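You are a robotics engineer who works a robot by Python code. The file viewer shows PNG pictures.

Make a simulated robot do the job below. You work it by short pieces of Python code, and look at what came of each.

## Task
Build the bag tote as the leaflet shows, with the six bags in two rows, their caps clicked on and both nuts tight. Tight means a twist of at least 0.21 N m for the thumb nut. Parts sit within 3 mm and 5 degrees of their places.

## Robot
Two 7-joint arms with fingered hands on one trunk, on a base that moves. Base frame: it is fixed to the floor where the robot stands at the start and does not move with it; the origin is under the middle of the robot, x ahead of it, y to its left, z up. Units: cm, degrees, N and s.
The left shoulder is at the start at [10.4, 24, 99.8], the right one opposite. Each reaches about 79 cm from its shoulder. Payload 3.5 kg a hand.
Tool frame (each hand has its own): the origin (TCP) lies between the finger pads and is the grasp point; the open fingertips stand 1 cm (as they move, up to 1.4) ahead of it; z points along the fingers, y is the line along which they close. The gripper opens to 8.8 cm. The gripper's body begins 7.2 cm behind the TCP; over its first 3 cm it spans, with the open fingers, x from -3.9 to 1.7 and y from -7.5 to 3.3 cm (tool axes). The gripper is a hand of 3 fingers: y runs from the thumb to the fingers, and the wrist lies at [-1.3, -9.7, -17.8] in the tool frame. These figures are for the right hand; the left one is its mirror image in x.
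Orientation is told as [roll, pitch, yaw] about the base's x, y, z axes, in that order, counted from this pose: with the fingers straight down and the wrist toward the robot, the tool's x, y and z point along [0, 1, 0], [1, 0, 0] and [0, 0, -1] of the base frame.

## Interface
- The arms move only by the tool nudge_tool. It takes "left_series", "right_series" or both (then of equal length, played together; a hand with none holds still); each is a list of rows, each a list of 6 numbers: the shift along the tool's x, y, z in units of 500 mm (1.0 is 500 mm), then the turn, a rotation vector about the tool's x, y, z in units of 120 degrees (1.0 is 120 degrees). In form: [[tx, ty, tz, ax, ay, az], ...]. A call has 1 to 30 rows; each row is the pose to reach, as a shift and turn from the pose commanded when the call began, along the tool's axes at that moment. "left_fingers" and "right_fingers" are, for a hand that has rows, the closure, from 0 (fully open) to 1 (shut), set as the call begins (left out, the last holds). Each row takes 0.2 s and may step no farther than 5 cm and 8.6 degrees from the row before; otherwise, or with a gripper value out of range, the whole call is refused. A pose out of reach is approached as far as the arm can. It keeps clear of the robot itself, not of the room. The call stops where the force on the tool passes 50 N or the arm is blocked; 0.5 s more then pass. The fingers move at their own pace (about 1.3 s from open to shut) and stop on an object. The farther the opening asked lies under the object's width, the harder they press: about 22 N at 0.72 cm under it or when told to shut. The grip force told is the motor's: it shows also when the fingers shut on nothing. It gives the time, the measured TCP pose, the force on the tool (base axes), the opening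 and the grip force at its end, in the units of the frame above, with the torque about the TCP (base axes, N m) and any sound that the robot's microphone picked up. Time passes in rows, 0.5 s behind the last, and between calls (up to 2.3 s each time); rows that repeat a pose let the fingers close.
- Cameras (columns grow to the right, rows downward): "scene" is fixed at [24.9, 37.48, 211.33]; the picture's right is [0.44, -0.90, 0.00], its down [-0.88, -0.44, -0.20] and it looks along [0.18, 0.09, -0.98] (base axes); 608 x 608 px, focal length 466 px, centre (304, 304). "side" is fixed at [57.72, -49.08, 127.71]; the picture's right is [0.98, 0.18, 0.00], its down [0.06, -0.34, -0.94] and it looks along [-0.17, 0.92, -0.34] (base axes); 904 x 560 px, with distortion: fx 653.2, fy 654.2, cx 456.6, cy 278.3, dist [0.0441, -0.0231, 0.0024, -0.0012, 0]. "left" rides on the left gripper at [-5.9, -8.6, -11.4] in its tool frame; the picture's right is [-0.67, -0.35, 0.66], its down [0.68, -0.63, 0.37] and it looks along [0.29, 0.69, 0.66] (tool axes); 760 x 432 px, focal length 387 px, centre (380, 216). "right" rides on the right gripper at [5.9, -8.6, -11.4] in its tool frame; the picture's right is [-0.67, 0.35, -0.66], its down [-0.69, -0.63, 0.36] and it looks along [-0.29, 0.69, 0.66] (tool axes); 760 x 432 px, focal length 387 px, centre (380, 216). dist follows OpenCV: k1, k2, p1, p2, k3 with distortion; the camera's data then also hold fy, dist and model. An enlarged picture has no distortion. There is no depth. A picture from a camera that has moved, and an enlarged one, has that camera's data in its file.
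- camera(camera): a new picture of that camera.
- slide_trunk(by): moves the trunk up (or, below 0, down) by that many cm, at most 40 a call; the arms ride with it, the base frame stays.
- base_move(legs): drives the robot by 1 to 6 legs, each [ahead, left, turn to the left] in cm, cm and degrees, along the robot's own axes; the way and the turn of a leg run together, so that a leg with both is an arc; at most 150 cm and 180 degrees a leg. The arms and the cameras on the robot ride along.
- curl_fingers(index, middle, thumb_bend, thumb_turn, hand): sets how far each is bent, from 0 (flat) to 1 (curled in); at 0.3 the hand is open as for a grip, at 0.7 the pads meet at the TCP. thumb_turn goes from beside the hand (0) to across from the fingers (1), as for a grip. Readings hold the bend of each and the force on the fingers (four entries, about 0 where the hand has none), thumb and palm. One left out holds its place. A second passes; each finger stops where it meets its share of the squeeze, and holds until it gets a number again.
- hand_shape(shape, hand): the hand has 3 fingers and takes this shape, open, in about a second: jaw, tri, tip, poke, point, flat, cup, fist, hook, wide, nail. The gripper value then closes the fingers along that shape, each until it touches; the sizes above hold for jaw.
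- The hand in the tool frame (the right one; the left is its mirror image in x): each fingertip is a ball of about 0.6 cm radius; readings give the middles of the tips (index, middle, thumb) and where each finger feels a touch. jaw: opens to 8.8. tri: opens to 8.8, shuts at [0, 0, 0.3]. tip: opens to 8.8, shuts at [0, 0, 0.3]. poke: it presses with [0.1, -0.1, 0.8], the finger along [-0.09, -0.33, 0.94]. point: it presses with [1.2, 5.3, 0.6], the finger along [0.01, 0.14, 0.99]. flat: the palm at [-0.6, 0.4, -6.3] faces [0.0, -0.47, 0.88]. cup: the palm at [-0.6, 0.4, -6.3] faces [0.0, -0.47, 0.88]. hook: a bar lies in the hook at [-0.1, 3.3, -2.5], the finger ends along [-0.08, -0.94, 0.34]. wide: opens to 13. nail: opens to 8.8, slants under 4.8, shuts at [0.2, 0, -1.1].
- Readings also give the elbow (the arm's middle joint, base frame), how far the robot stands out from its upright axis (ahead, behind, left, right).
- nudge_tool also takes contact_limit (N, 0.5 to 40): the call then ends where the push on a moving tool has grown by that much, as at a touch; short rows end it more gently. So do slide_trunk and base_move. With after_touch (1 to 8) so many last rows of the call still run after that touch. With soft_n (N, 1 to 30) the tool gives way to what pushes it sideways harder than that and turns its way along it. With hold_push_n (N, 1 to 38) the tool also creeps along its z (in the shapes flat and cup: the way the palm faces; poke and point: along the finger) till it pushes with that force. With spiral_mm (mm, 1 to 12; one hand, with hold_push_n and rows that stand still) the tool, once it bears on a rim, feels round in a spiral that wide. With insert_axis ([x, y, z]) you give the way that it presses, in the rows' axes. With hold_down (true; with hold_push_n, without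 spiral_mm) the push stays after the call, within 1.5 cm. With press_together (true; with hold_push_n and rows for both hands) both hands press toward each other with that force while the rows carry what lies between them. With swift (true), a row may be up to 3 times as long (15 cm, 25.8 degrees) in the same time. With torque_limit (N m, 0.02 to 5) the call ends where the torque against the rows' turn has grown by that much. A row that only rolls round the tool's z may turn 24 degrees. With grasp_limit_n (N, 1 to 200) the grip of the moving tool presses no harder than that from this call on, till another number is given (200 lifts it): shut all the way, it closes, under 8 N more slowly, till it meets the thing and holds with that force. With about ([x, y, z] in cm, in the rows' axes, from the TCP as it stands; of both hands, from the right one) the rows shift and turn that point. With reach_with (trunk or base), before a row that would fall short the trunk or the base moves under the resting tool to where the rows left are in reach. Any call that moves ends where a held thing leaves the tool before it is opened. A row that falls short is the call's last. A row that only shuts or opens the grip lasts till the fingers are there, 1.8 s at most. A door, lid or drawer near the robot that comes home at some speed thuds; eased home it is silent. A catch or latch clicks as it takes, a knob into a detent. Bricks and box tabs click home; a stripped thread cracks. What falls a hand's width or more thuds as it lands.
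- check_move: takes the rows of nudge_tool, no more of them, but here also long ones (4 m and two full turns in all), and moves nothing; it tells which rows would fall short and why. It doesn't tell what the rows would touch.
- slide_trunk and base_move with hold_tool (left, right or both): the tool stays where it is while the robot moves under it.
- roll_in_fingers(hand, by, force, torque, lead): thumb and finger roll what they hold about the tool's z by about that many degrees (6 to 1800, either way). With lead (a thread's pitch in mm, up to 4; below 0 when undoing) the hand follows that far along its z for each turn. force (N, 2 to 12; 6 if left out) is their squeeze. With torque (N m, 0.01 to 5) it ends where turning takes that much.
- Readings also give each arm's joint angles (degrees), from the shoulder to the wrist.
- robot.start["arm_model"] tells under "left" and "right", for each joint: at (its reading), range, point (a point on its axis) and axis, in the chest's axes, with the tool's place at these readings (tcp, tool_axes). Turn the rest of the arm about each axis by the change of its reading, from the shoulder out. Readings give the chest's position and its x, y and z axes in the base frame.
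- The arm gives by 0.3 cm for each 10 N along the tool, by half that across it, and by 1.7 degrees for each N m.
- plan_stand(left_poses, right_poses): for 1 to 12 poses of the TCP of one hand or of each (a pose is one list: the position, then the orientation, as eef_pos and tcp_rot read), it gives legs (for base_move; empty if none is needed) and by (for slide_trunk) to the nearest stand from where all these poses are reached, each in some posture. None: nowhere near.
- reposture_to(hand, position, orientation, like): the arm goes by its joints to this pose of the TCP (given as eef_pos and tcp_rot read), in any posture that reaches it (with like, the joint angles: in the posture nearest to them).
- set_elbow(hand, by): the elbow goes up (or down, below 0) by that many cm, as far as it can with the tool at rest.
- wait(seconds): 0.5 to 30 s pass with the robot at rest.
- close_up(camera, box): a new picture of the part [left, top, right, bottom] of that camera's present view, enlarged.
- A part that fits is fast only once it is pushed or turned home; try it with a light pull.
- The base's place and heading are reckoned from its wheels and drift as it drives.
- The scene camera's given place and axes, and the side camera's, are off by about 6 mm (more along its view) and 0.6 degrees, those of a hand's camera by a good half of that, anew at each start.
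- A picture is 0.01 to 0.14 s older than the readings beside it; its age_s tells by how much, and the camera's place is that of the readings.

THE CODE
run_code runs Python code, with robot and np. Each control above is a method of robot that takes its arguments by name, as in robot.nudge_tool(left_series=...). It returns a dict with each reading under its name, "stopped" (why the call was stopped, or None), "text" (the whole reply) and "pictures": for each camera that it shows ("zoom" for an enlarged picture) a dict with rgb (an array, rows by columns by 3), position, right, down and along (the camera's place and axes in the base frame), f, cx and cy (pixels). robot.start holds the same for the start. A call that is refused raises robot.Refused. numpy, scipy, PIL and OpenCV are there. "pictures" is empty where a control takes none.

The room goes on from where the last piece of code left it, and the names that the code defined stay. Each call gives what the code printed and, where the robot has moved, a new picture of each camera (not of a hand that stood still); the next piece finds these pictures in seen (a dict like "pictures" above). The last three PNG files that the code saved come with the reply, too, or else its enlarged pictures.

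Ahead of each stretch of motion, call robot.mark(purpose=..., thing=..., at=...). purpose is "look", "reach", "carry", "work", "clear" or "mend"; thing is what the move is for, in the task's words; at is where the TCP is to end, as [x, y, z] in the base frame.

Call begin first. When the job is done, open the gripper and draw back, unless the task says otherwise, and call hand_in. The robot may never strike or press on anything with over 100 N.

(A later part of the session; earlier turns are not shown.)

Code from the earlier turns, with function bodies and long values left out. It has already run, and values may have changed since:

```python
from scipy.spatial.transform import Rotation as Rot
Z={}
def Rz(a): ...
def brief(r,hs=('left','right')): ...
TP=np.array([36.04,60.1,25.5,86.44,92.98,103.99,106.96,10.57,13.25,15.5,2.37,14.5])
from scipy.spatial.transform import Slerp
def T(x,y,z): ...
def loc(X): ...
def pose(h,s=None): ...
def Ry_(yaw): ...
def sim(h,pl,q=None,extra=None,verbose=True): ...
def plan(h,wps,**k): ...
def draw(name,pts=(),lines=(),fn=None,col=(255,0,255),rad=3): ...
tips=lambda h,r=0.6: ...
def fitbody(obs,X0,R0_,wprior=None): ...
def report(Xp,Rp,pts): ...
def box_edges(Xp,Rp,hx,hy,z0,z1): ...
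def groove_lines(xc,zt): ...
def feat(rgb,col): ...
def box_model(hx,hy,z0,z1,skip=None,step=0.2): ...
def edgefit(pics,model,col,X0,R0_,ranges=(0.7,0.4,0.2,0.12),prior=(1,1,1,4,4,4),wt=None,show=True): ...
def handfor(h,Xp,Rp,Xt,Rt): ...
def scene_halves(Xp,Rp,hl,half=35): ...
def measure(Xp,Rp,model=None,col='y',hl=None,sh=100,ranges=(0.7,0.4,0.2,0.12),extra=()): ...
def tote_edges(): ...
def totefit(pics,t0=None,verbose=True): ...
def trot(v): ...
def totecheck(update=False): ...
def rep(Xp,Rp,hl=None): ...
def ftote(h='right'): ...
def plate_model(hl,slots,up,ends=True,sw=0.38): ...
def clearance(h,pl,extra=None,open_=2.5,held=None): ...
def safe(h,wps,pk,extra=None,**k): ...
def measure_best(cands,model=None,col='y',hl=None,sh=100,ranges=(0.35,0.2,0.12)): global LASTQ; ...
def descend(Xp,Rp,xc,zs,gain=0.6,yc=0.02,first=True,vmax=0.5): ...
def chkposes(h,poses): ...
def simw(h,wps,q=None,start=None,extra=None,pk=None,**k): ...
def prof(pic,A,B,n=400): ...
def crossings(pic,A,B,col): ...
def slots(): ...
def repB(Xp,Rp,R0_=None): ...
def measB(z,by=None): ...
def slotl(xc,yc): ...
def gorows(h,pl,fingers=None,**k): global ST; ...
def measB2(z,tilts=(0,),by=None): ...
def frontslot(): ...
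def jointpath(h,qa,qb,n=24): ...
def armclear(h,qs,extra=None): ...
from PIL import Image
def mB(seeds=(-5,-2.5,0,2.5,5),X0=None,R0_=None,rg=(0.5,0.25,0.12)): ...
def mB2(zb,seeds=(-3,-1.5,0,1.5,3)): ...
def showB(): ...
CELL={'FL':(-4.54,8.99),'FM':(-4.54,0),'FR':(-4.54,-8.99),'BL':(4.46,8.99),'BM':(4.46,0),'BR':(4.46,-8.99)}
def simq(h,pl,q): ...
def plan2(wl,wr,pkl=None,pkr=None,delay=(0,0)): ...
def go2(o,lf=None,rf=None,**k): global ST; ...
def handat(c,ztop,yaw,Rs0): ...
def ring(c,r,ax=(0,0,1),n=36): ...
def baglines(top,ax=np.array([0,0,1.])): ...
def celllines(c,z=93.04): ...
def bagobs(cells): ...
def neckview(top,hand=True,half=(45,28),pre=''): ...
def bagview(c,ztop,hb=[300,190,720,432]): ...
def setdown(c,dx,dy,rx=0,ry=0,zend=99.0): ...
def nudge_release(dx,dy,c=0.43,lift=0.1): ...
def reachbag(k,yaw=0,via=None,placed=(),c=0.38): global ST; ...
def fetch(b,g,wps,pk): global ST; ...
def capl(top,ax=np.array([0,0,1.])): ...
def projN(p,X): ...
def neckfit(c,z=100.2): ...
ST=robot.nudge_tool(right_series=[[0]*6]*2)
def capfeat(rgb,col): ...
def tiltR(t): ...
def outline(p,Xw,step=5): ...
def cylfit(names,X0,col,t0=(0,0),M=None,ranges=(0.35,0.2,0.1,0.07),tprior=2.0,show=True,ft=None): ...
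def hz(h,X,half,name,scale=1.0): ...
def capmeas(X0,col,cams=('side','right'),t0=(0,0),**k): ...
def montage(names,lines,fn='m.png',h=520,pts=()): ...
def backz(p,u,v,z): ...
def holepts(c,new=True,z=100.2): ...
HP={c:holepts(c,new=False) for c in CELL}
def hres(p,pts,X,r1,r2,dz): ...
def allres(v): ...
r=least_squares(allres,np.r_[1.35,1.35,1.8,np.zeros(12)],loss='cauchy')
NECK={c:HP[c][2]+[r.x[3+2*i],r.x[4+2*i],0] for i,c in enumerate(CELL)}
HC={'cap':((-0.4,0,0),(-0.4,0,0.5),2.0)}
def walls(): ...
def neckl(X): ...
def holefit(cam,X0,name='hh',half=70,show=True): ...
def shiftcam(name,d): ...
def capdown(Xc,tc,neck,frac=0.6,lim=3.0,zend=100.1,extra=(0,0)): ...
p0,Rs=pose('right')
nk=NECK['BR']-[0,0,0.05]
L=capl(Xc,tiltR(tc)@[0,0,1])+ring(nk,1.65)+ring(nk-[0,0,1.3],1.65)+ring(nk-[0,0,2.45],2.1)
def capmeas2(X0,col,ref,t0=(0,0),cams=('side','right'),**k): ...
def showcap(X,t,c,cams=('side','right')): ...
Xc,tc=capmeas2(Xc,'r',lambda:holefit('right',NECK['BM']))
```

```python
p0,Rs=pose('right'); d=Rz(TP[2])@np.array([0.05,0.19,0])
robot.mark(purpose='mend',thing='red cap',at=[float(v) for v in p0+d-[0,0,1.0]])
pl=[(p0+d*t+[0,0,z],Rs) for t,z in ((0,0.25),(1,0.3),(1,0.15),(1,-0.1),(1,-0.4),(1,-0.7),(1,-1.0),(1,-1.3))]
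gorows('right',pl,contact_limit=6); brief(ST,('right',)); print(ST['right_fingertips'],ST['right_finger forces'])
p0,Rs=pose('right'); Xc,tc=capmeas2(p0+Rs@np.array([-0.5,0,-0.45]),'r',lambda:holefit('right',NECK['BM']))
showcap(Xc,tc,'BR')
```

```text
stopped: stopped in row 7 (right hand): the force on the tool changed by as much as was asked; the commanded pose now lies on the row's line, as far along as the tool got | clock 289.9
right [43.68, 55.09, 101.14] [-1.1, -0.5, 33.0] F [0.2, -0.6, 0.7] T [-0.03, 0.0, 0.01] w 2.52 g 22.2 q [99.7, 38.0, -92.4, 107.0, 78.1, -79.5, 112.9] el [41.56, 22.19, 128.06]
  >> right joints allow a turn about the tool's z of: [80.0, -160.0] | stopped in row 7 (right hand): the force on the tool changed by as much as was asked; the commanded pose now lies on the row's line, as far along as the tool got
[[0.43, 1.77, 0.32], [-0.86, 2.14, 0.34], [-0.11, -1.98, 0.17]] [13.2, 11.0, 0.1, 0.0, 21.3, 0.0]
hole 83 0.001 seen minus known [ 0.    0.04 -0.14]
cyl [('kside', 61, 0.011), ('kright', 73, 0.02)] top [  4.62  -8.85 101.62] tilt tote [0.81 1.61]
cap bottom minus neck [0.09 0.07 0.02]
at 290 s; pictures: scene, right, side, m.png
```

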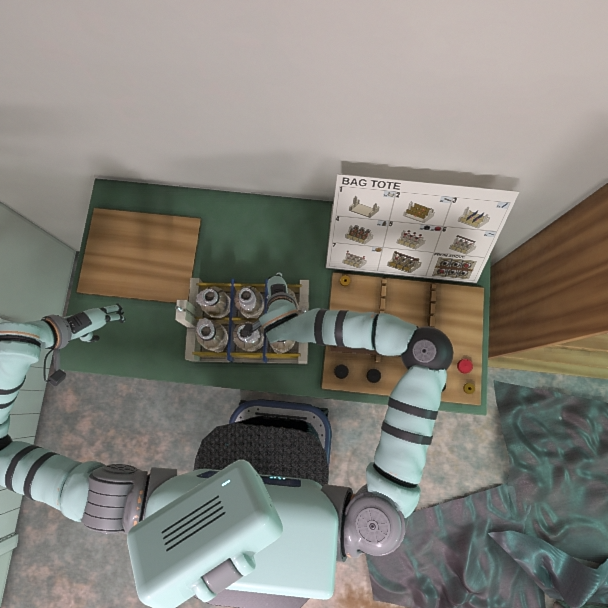

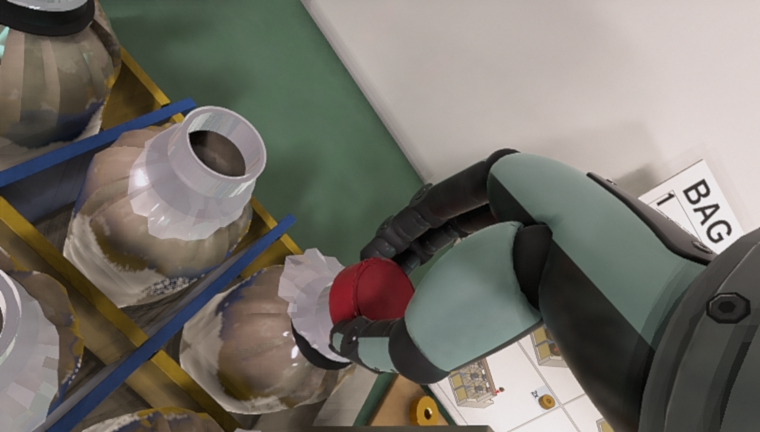

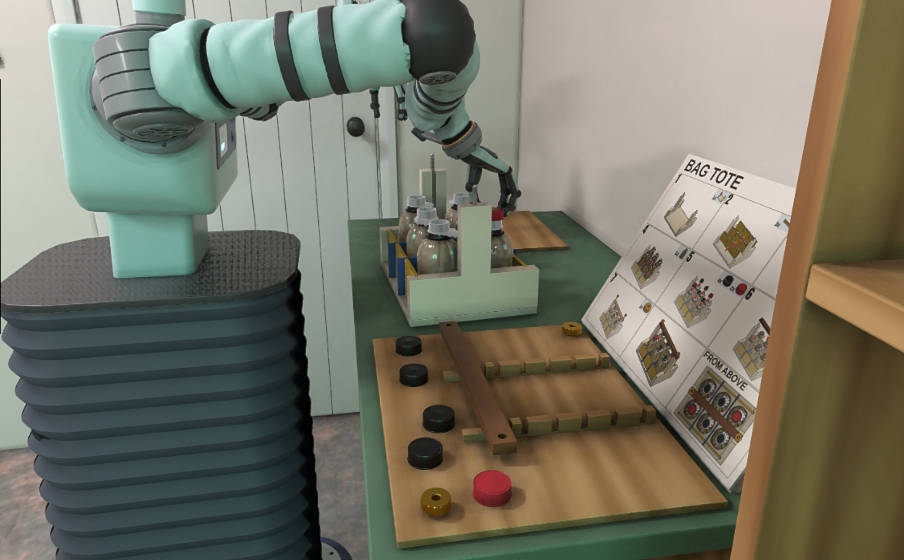

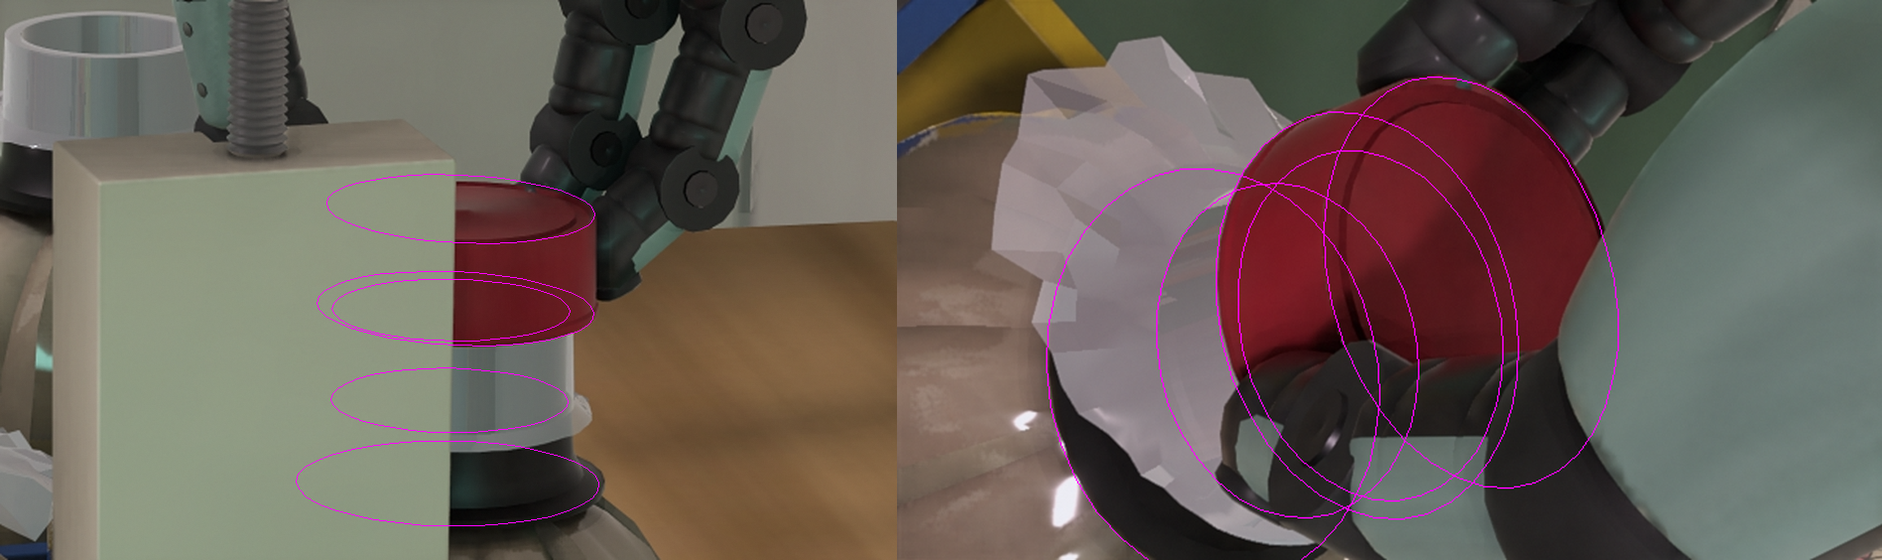

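```python
p0,Rs=pose('right')
robot.mark(purpose='work',thing='red cap',at=[float(v) for v in p0-[0,0,1.2]])
ST=robot.nudge_tool(right_series=[[0]*6]*3,hold_push_n=18,spiral_mm=2.5); brief(ST,('right',)); print(ST['right_fingertips'],ST['right_finger forces'])
p1,R1=pose('right'); print('moved',(p1-p0)@Rz(TP[2]))
Xc,tc=capmeas2(p1+R1@np.array([-0.5,0,-0.55]),'r',lambda:holefit('right',NECK['BM']))
showcap(Xc,tc,'BR')
```

```text
stopped: stopped in row 3 (right hand): it sank and bears again, or is held from two sides; the commanded pose is now the measured one | clock 295.9
right [43.66, 55.26, 100.14] [-7.7, 3.1, 32.0] F [-0.8, -0.2, 4.6] T [-0.06, -0.02, 0.01] w 2.53 g 21.7 q [101.9, 32.7, -94.4, 101.3, 85.5, -84.4, 110.5] el [40.84, 25.04, 128.35]
  >> right joints allow a turn about the tool's z of: [70.0, -150.0] | the right tool went since the first touch: [-0.05, 0.23, -0.86] | stopped in row 3 (right hand): it sank and bears again, or is held from two sides; the commanded pose is now the measured one
[[0.63, 1.69, 0.26], [-1.04, 2.01, 0.1], [0.01, -2.02, 0.19]] [11.1, 9.2, 0.1, 0.0, 20.8, 0.0]
moved [ 0.06  0.16 -1.  ]
hole 77 0.002 seen minus known [-0.07  0.1  -0.16]
cyl [('kside', 41, 0.009), ('kright', 55, 0.015)] top [  4.53  -8.5  101.11] tilt tote [-5.88 -4.19]
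cap bottom minus neck [ 0.14  0.26 -0.48]
at 296 s; pictures: scene, right, side, m.png
```

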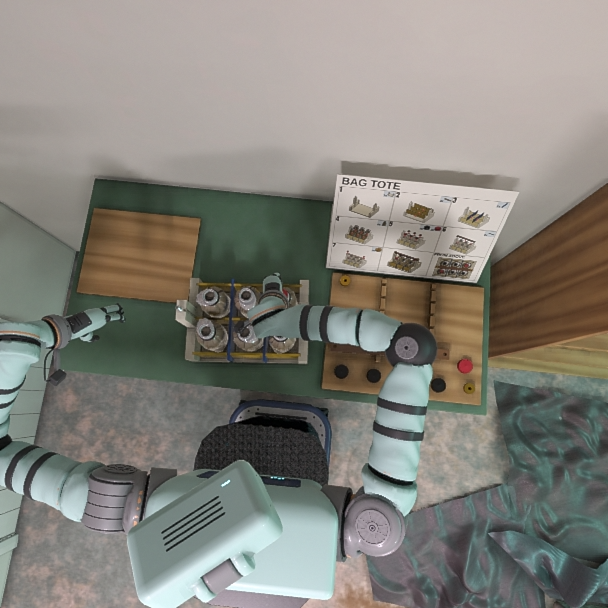

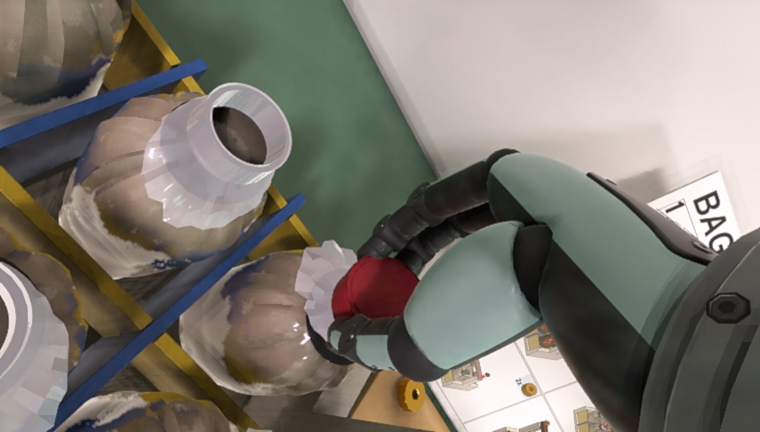

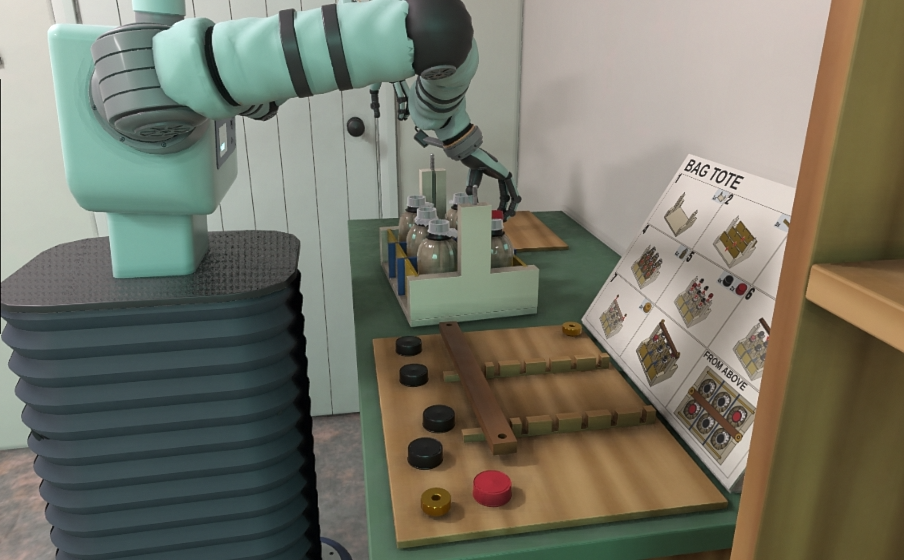

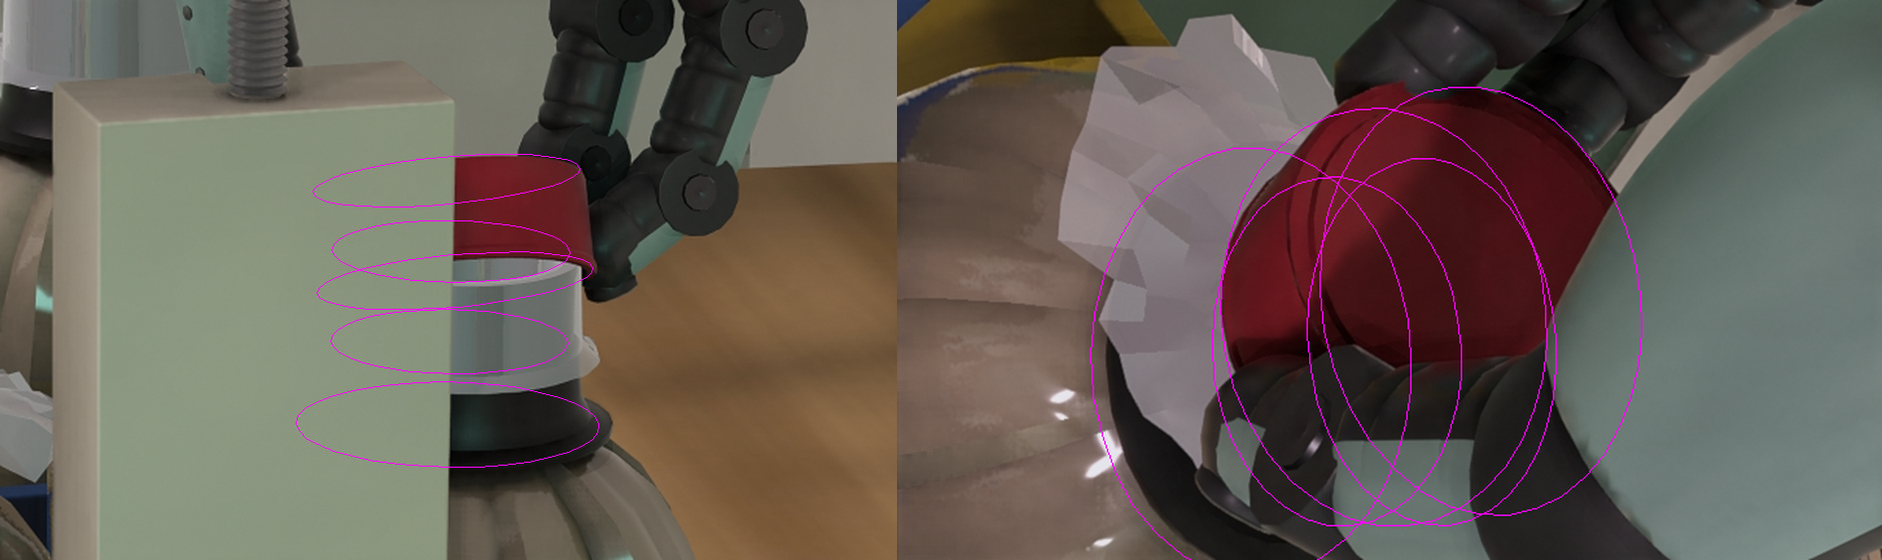

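```python
for t0 in ((-15,0),(-22,0),(-28,0)):
    tw=(Rz(TP[2])@np.r_[t0,0])[:2]
    X,t=cylfit(['kside','kright'],T(4.55,-8.35,101.3),'r',tw,tprior=10,ranges=(0.45,0.3,0.2,0.1,0.07))
showcap(X,t,'BR')
hz('scene',NECK['BR'],22,'kscene',1.3); draw('kscene',lines=capl(X,tiltR(t)@[0,0,1])+ring(NECK['BR'],1.65))
hz('side',NECK['BR']+[0.5,0,0.3],24,'ks2',1.2); draw('ks2')
```

```text
cyl [('kside', 44, 0.012), ('kright', 69, 0.016)] top [  4.64  -8.23 101.15] tilt tote [-21.26   3.12]
cyl [('kside', 44, 0.012), ('kright', 69, 0.016)] top [  4.64  -8.23 101.15] tilt tote [-21.28   3.11]
cyl [('kside', 44, 0.012), ('kright', 69, 0.016)] top [  4.64  -8.23 101.15] tilt tote [-21.3    3.12]
cap bottom minus neck [ 0.08  0.16 -0.35]
at 296 s; pictures: m.png, kscene.png, ks2.png
```

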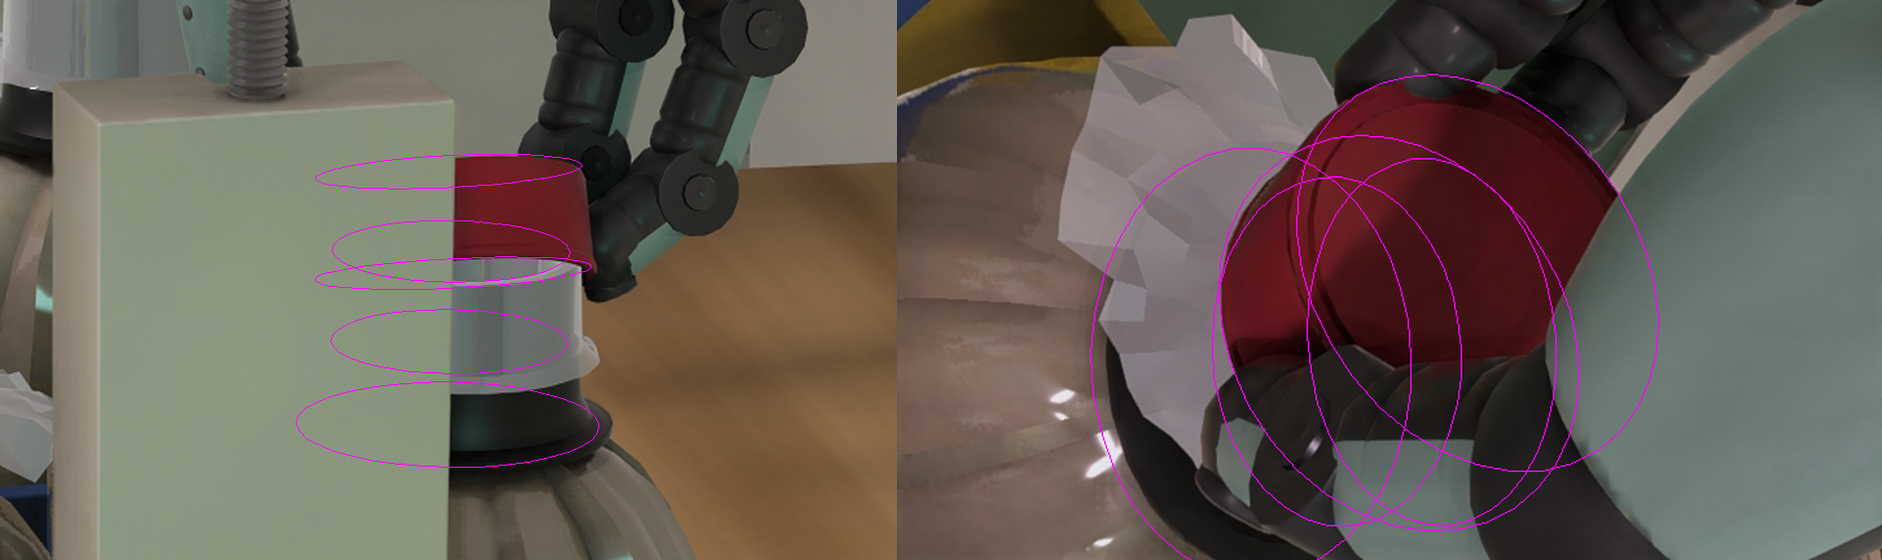

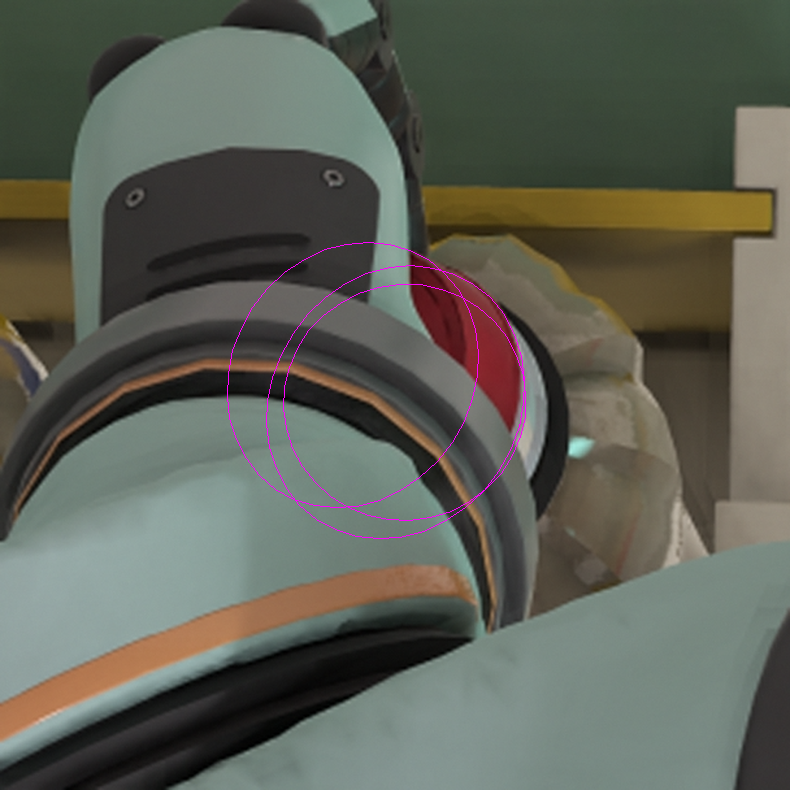

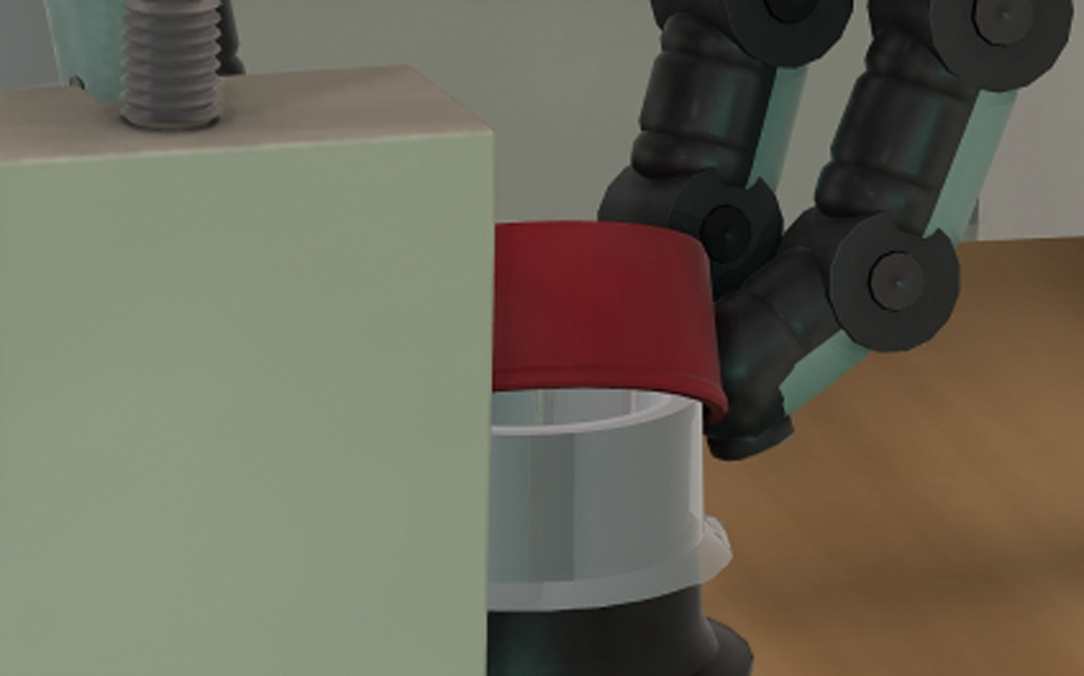

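```python
Xc,tc=X,t
p0,Rs=pose('right'); Bc=Xc+tiltR(tc)@[0,0,-1.4]
Rn=trot([1.5,0,0])@Ry_(33); Bt=NECK['BR']+Rz(TP[2])@np.array([0.1,-0.02,-0.15])
Rrel=Rn@Rs.T; sl=Slerp([0,1],Rot.from_matrix([np.eye(3),Rrel]))
pl=[]
for s in (0.2,0.45,0.7,0.9,1.0):
    Rq=sl(s).as_matrix(); B=Bc+(Bt-Bc)*np.array([s,s,min(1,1.6*s)]); pl.append((B+Rq@(p0-Bc),Rq@Rs))
robot.mark(purpose='mend',thing='red cap',at=[float(v) for v in pl[-1][0]])
gorows('right',pl,contact_limit=10); brief(ST,('right',)); print(ST['right_fingertips'],ST['right_finger forces'])
p1,R1=pose('right'); Rq=R1@Rs.T; ax=Rq@tiltR(tc)@[0,0,1]
Xc,tc=capmeas2(p1+Rq@(Xc-p0),'r',lambda:holefit('right',NECK['BM']),t0=np.degrees([-ax[1],ax[0]]),tprior=8)
showcap(Xc,tc,'BR'); hz('side',NECK['BR']+[0.5,0,0.3],24,'ks2',1.2); draw('ks2')
```

```text
stopped: None | clock 297.4
right [43.45, 55.0, 100.38] [1.5, -0.3, 33.4] F [-1.3, 1.1, 4.4] T [-0.07, 0.0, -0.01] w 2.49 g 21.5 q [97.4, 39.1, -91.5, 107.4, 75.8, -76.8, 112.1] el [41.81, 21.11, 127.15]
  >> right joints allow a turn about the tool's z of: [80.0, -160.0]
[[0.51, 1.61, 0.27], [-1.04, 2.01, 0.1], [0.04, -1.9, 0.19]] [12.3, 9.7, 0.0, 0.0, 20.6, 0.0]
hole 81 0.002 seen minus known [ 0.02  0.02 -0.04]
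cyl [('kside', 63, 0.012), ('kright', 68, 0.015)] top [  4.56  -8.54 101.3 ] tilt tote [-14.47   2.64]
cap bottom minus neck [ 0.01  0.01 -0.25]
at 297 s; pictures: scene, right, side, m.png, ks2.png
```

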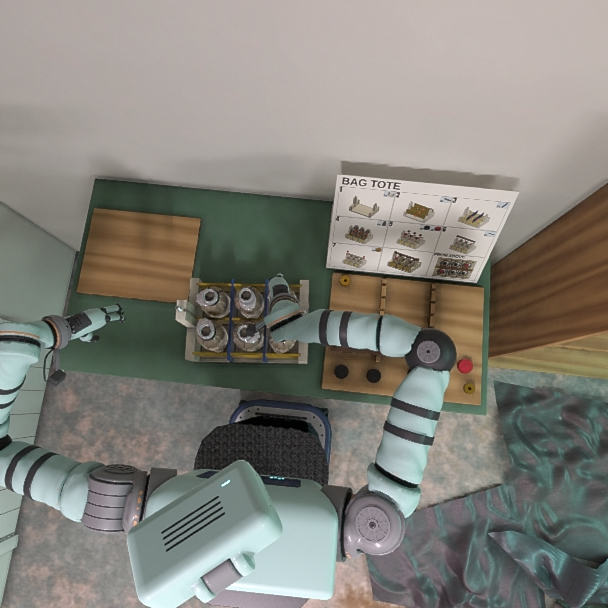

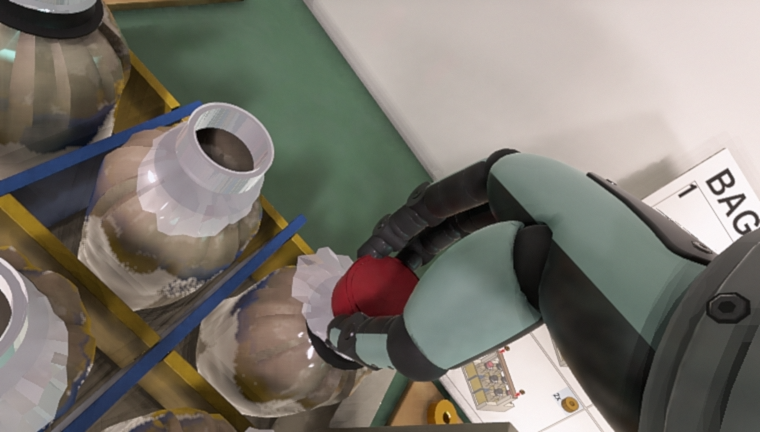

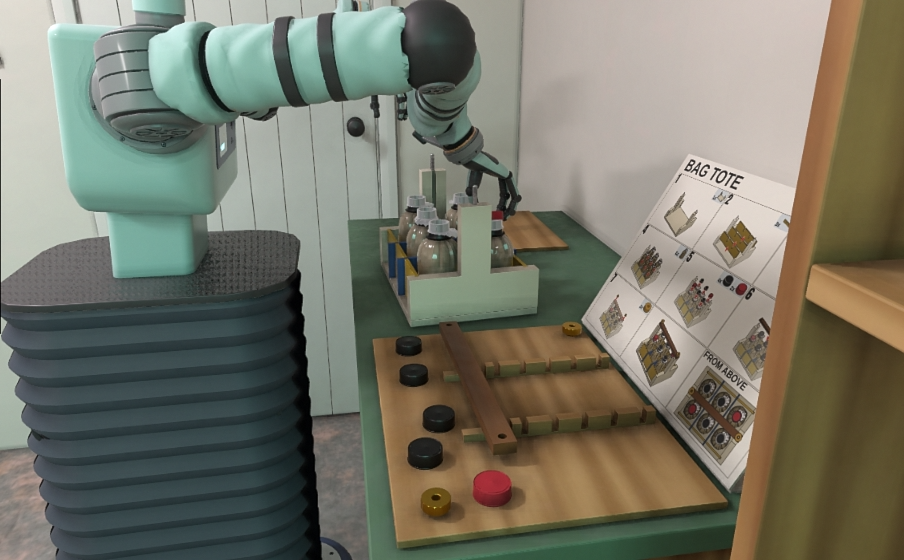

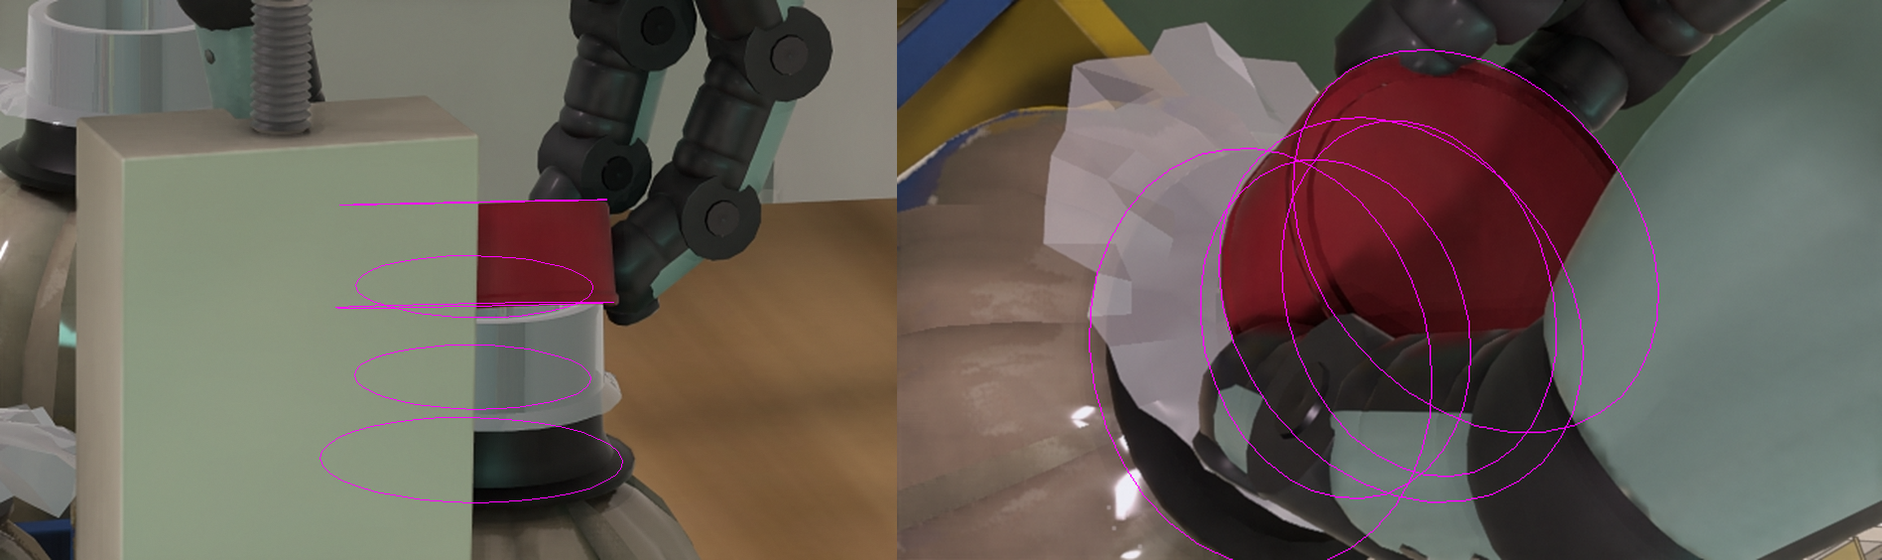

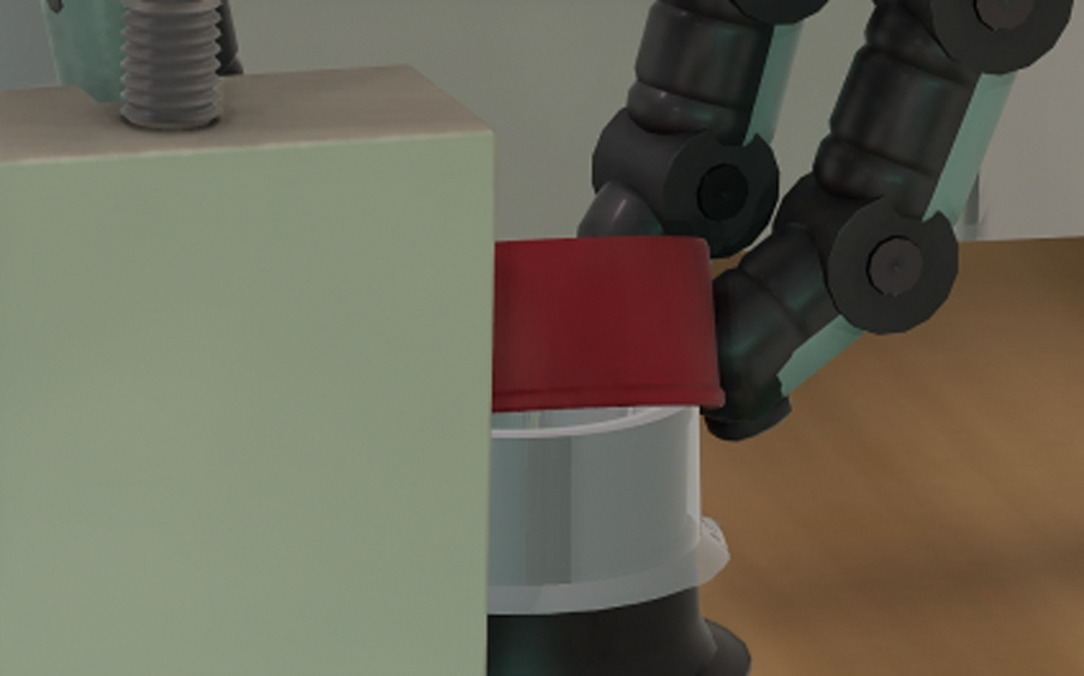

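```python
p0,Rs=pose('right'); Bc=Xc+tiltR(tc)@[0,0,-1.4]; Nk=NECK['BR']+Rz(TP[2])@np.array([0.13,-0.12,0])
def capway(keys):
    pl=[]
    for a,ay,B in keys:
        Rq=trot([a,ay,0]); pl.append((Nk+Rz(TP[2])@np.array(B)+Rq@(p0-Bc),Rq@Rs))
    return pl
pl=capway([(1.5,-0.3,(-0.1,0.08,-0.12)),(4,-0.8,(-0.06,-0.03,-0.08)),(6.5,-1.3,(-0.03,-0.1,-0.08)),(8.5,-1.5,(-0.02,-0.13,-0.1)),(10,-1.5,(-0.02,-0.12,-0.25)),(11,-1.5,(-0.02,-0.1,-0.45)),(11.5,-1.5,(-0.02,-0.08,-0.65))])
sim('right',pl); clearance('right',pl,open_=3.3)
print([loc(p).round(2).tolist() for p,R in pl])
```

```text
sim q [ 85.  44. -82. 111.  65. -71. 111.] margin 33 err 0.0 elbow uv [ 46.   1. 122.] {('wrist', 'postR'): np.float64(1.3), ('palm', 'postR'): np.float64(1.0)}
hand clearance {('th', 'postR'): 2.8, ('th2', 'postR'): 2.3}
[[4.35, -8.15, 100.53], [4.39, -8.28, 100.6], [4.41, -8.37, 100.64], [4.42, -8.42, 100.64], [4.42, -8.42, 100.51], [4.42, -8.41, 100.32], [4.42, -8.4, 100.13]]
at 297 s; pictures: none, as the robot has not moved
```

```python
robot.mark(purpose='mend',thing='red cap',at=[float(v) for v in pl[-1][0]])
gorows('right',pl,contact_limit=9); brief(ST,('right',)); print(ST['right_fingertips'],ST['right_finger forces'])
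def remeas(p0,Rs,Xc,tc,col,ref,c,tp=6):
    p1,R1=pose('right'); Rq=R1@Rs.T; ax=Rq@tiltR(tc)@[0,0,1]
    X,t=capmeas2(p1+Rq@(Xc-p0),col,ref,t0=np.degrees([-ax[1],ax[0]]),tprior=tp); showcap(X,t,c); return X,t
Xc,tc=remeas(p0,Rs,Xc,tc,'r',lambda:holefit('right',NECK['BM']),'BR')
hz('side',NECK['BR']+[0.5,0,0.3],24,'ks2',1.2); draw('ks2')
```

```text
stopped: None | clock 299.1
right [43.77, 54.79, 100.3] [12.7, -3.0, 32.6] F [-0.1, 1.3, 9.6] T [-0.18, 0.02, 0.01] w 2.47 g 22.1 q [90.6, 45.1, -87.8, 111.5, 65.2, -67.4, 113.9] el [42.45, 17.22, 124.77]
  >> right joints allow a turn about the tool's z of: [100.0, -40.0]
[[0.51, 1.61, 0.27], [-1.04, 2.01, 0.1], [0.11, -1.94, 0.17]] [13.2, 11.4, 0.1, 0.1, 21.4, 0.0]
hole 77 0.003 seen minus known [ 0.23 -0.03 -0.19]
cyl [('kside', 45, 0.008), ('kright', 61, 0.013)] top [  4.68  -8.78 101.19] tilt tote [-16.37   0.62]
cap bottom minus neck [ 0.17 -0.27 -0.35]
at 299 s; pictures: scene, right, side, m.png, ks2.png
```

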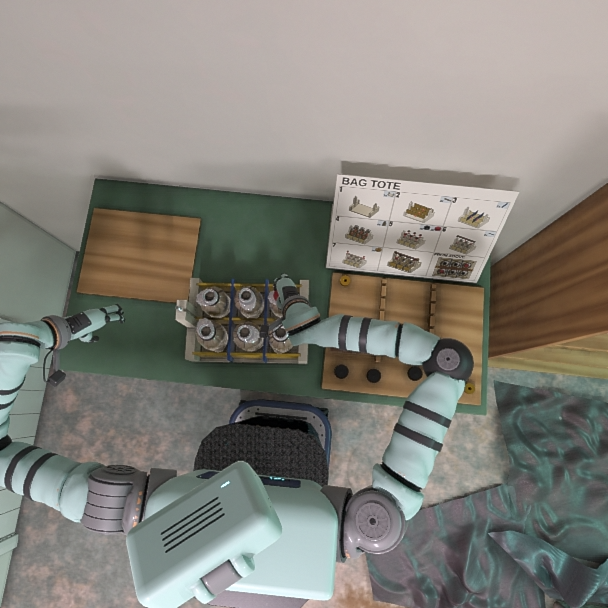

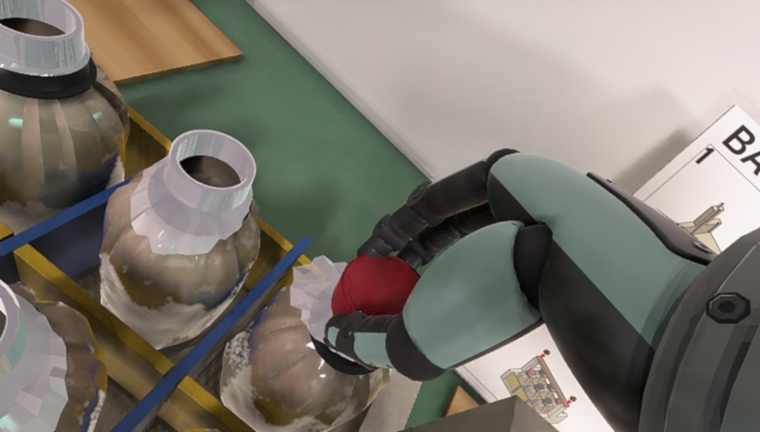

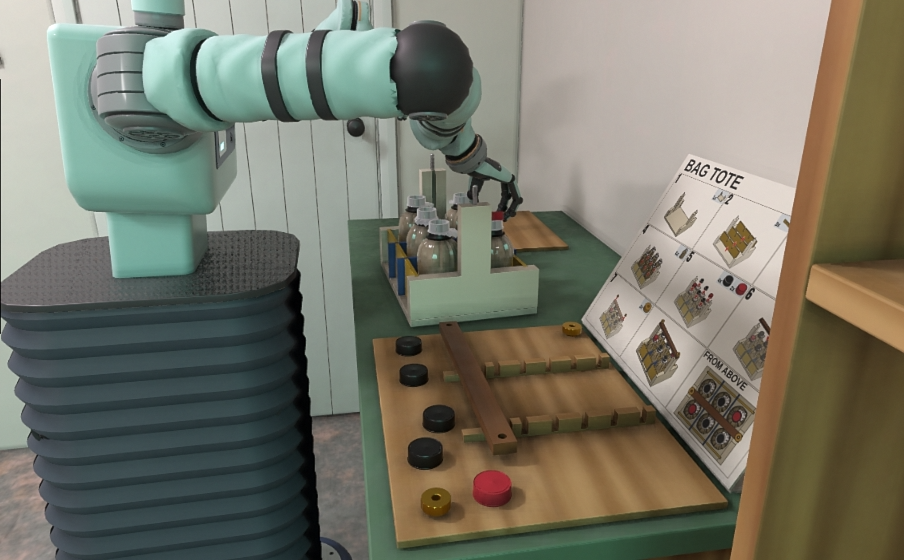

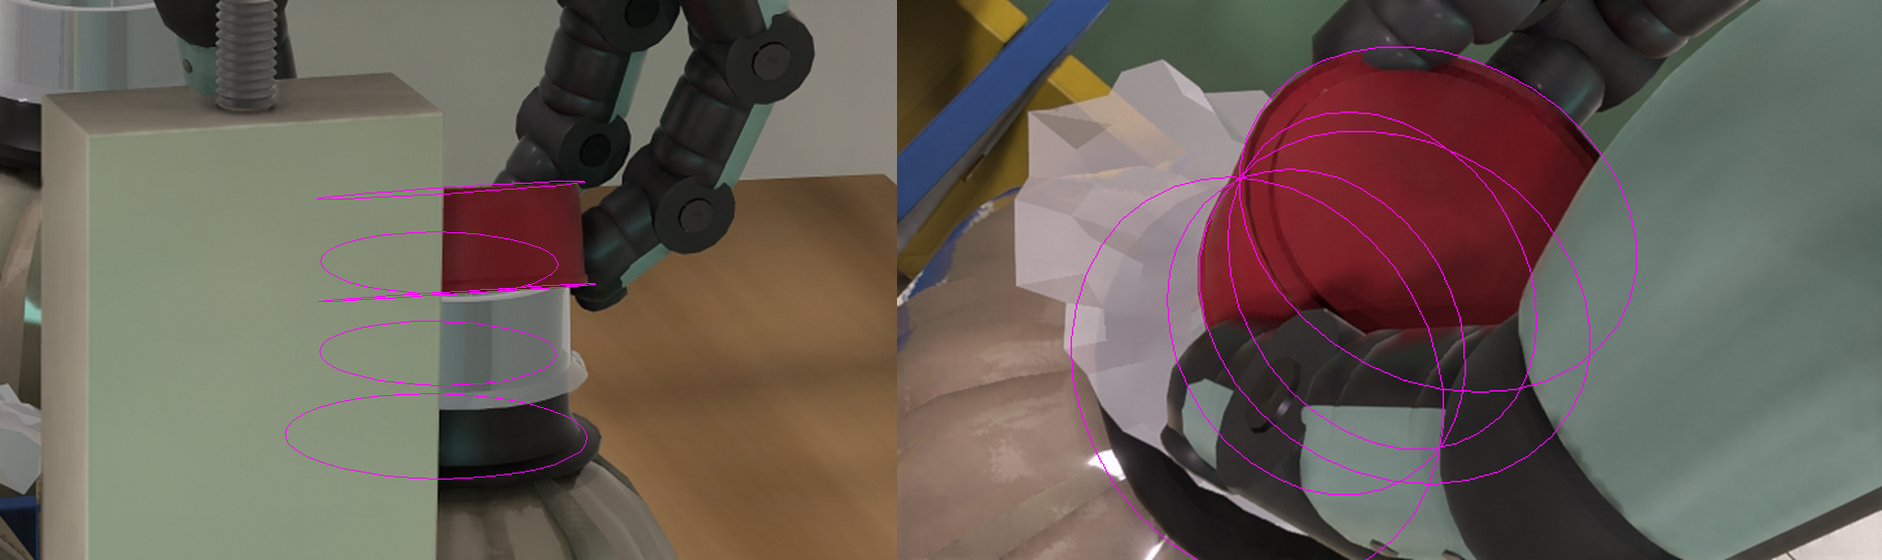

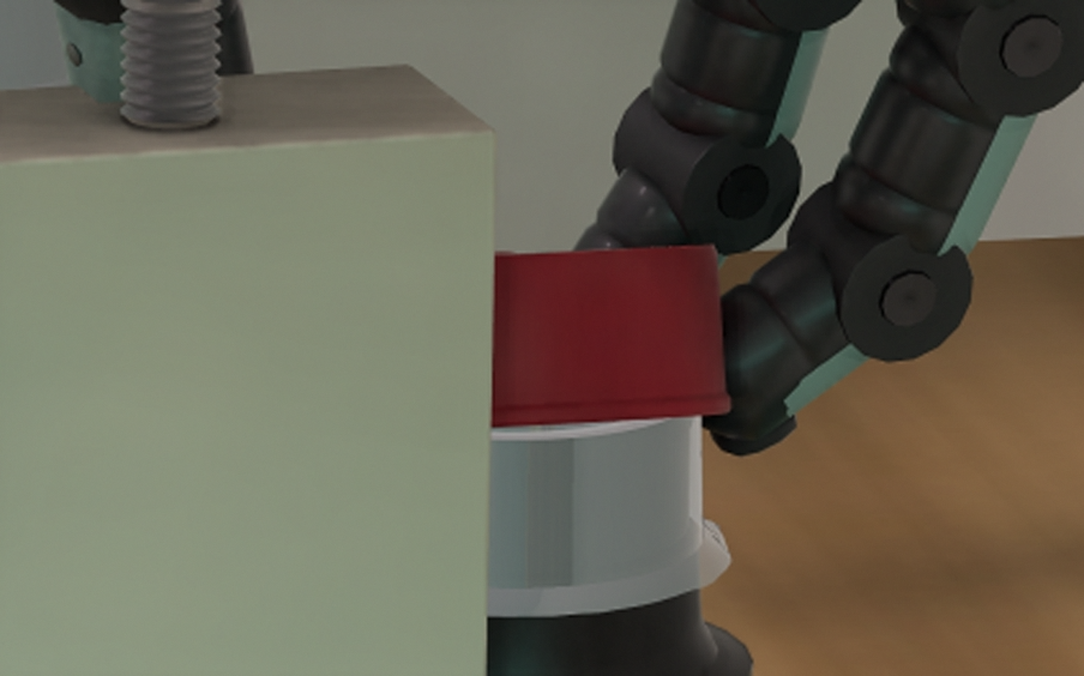

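```python
p0,Rs=pose('right'); RELc=Rs.T@(Xc-p0); AXc=Rs.T@tiltR(tc)@[0,0,1]; print(RELc,AXc)
Rn=trot([12,0,0])@Ry_(45)
cw=T(3.6,-25,0); ax=Rn@AXc; low=min(((Rn@RELc)+ax*-1.42+1.93*np.cross(ax,np.cross(ax,[0,0,1]))/np.linalg.norm(np.cross(ax,[0,0,1])))[2],(Rn@np.array([-1.04,2,0.1]))[2]-0.7); print('lowest',low)
pt=np.r_[cw[:2]-(Rn@RELc)[:2],85.9-low+0.6]
wps=[(p0+Rz(TP[2])@np.array([0,0.15,1.0]),Rs),(p0+Rz(TP[2])@np.array([1.5,0.2,3.6]),Rs),(T(11.5,-12,104.2),Rs),(T(10,-21,101),Rn),(pt+[0,0,6],Rn),(pt,Rn)]
pk=dict(blend=[0.4,1.5,4,4,3],vmax=3.4,vend=0.3,vstart=0.25,acc=0.8)
safe('right',wps,pk,extra={**bagobs(['BM','FR']),**walls()},held=HC,open_=3.3)
pl,rows=plan('right',wps,**pk); print(np.array([loc(p) for p,R in pl]).round(1).tolist())
```

```text
[-0.17  0.15 -0.94] [ 0.48  0.09 -0.87]
lowest -1.0374056081702345
16 rows
sim q [ 58.  63. -77. 106.  54. -37.  66.] margin 33 err 0.0 elbow uv [ 37. -10. 115.] {('wrist', 'postR'): np.float64(2.0), ('palm', 'postR'): np.float64(1.7)}
hand clearance {('th', 'postR'): 3.0, ('th2', 'postR'): 2.6, ('cap', 'postR'): 3.0}
[[4.5, -8.3, 100.9], [5.0, -8.2, 102.2], [6.3, -8.5, 103.7], [8.6, -10.0, 104.0], [10.6, -12.1, 103.9], [11.0, -14.9, 103.2], [10.5, -17.9, 102.1], [9.5, -20.4, 100.6], [7.9, -22.2, 98.6], [5.9, -23.3, 96.4], [4.3, -24.2, 94.3], [3.6, -24.6, 92.3], [3.4, -24.7, 90.5], [3.4, -24.7, 89.0], [3.4, -24.7, 88.1], [3.4, -24.7, 87.5]]
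at 299 s; pictures: none, as the robot has not moved
```

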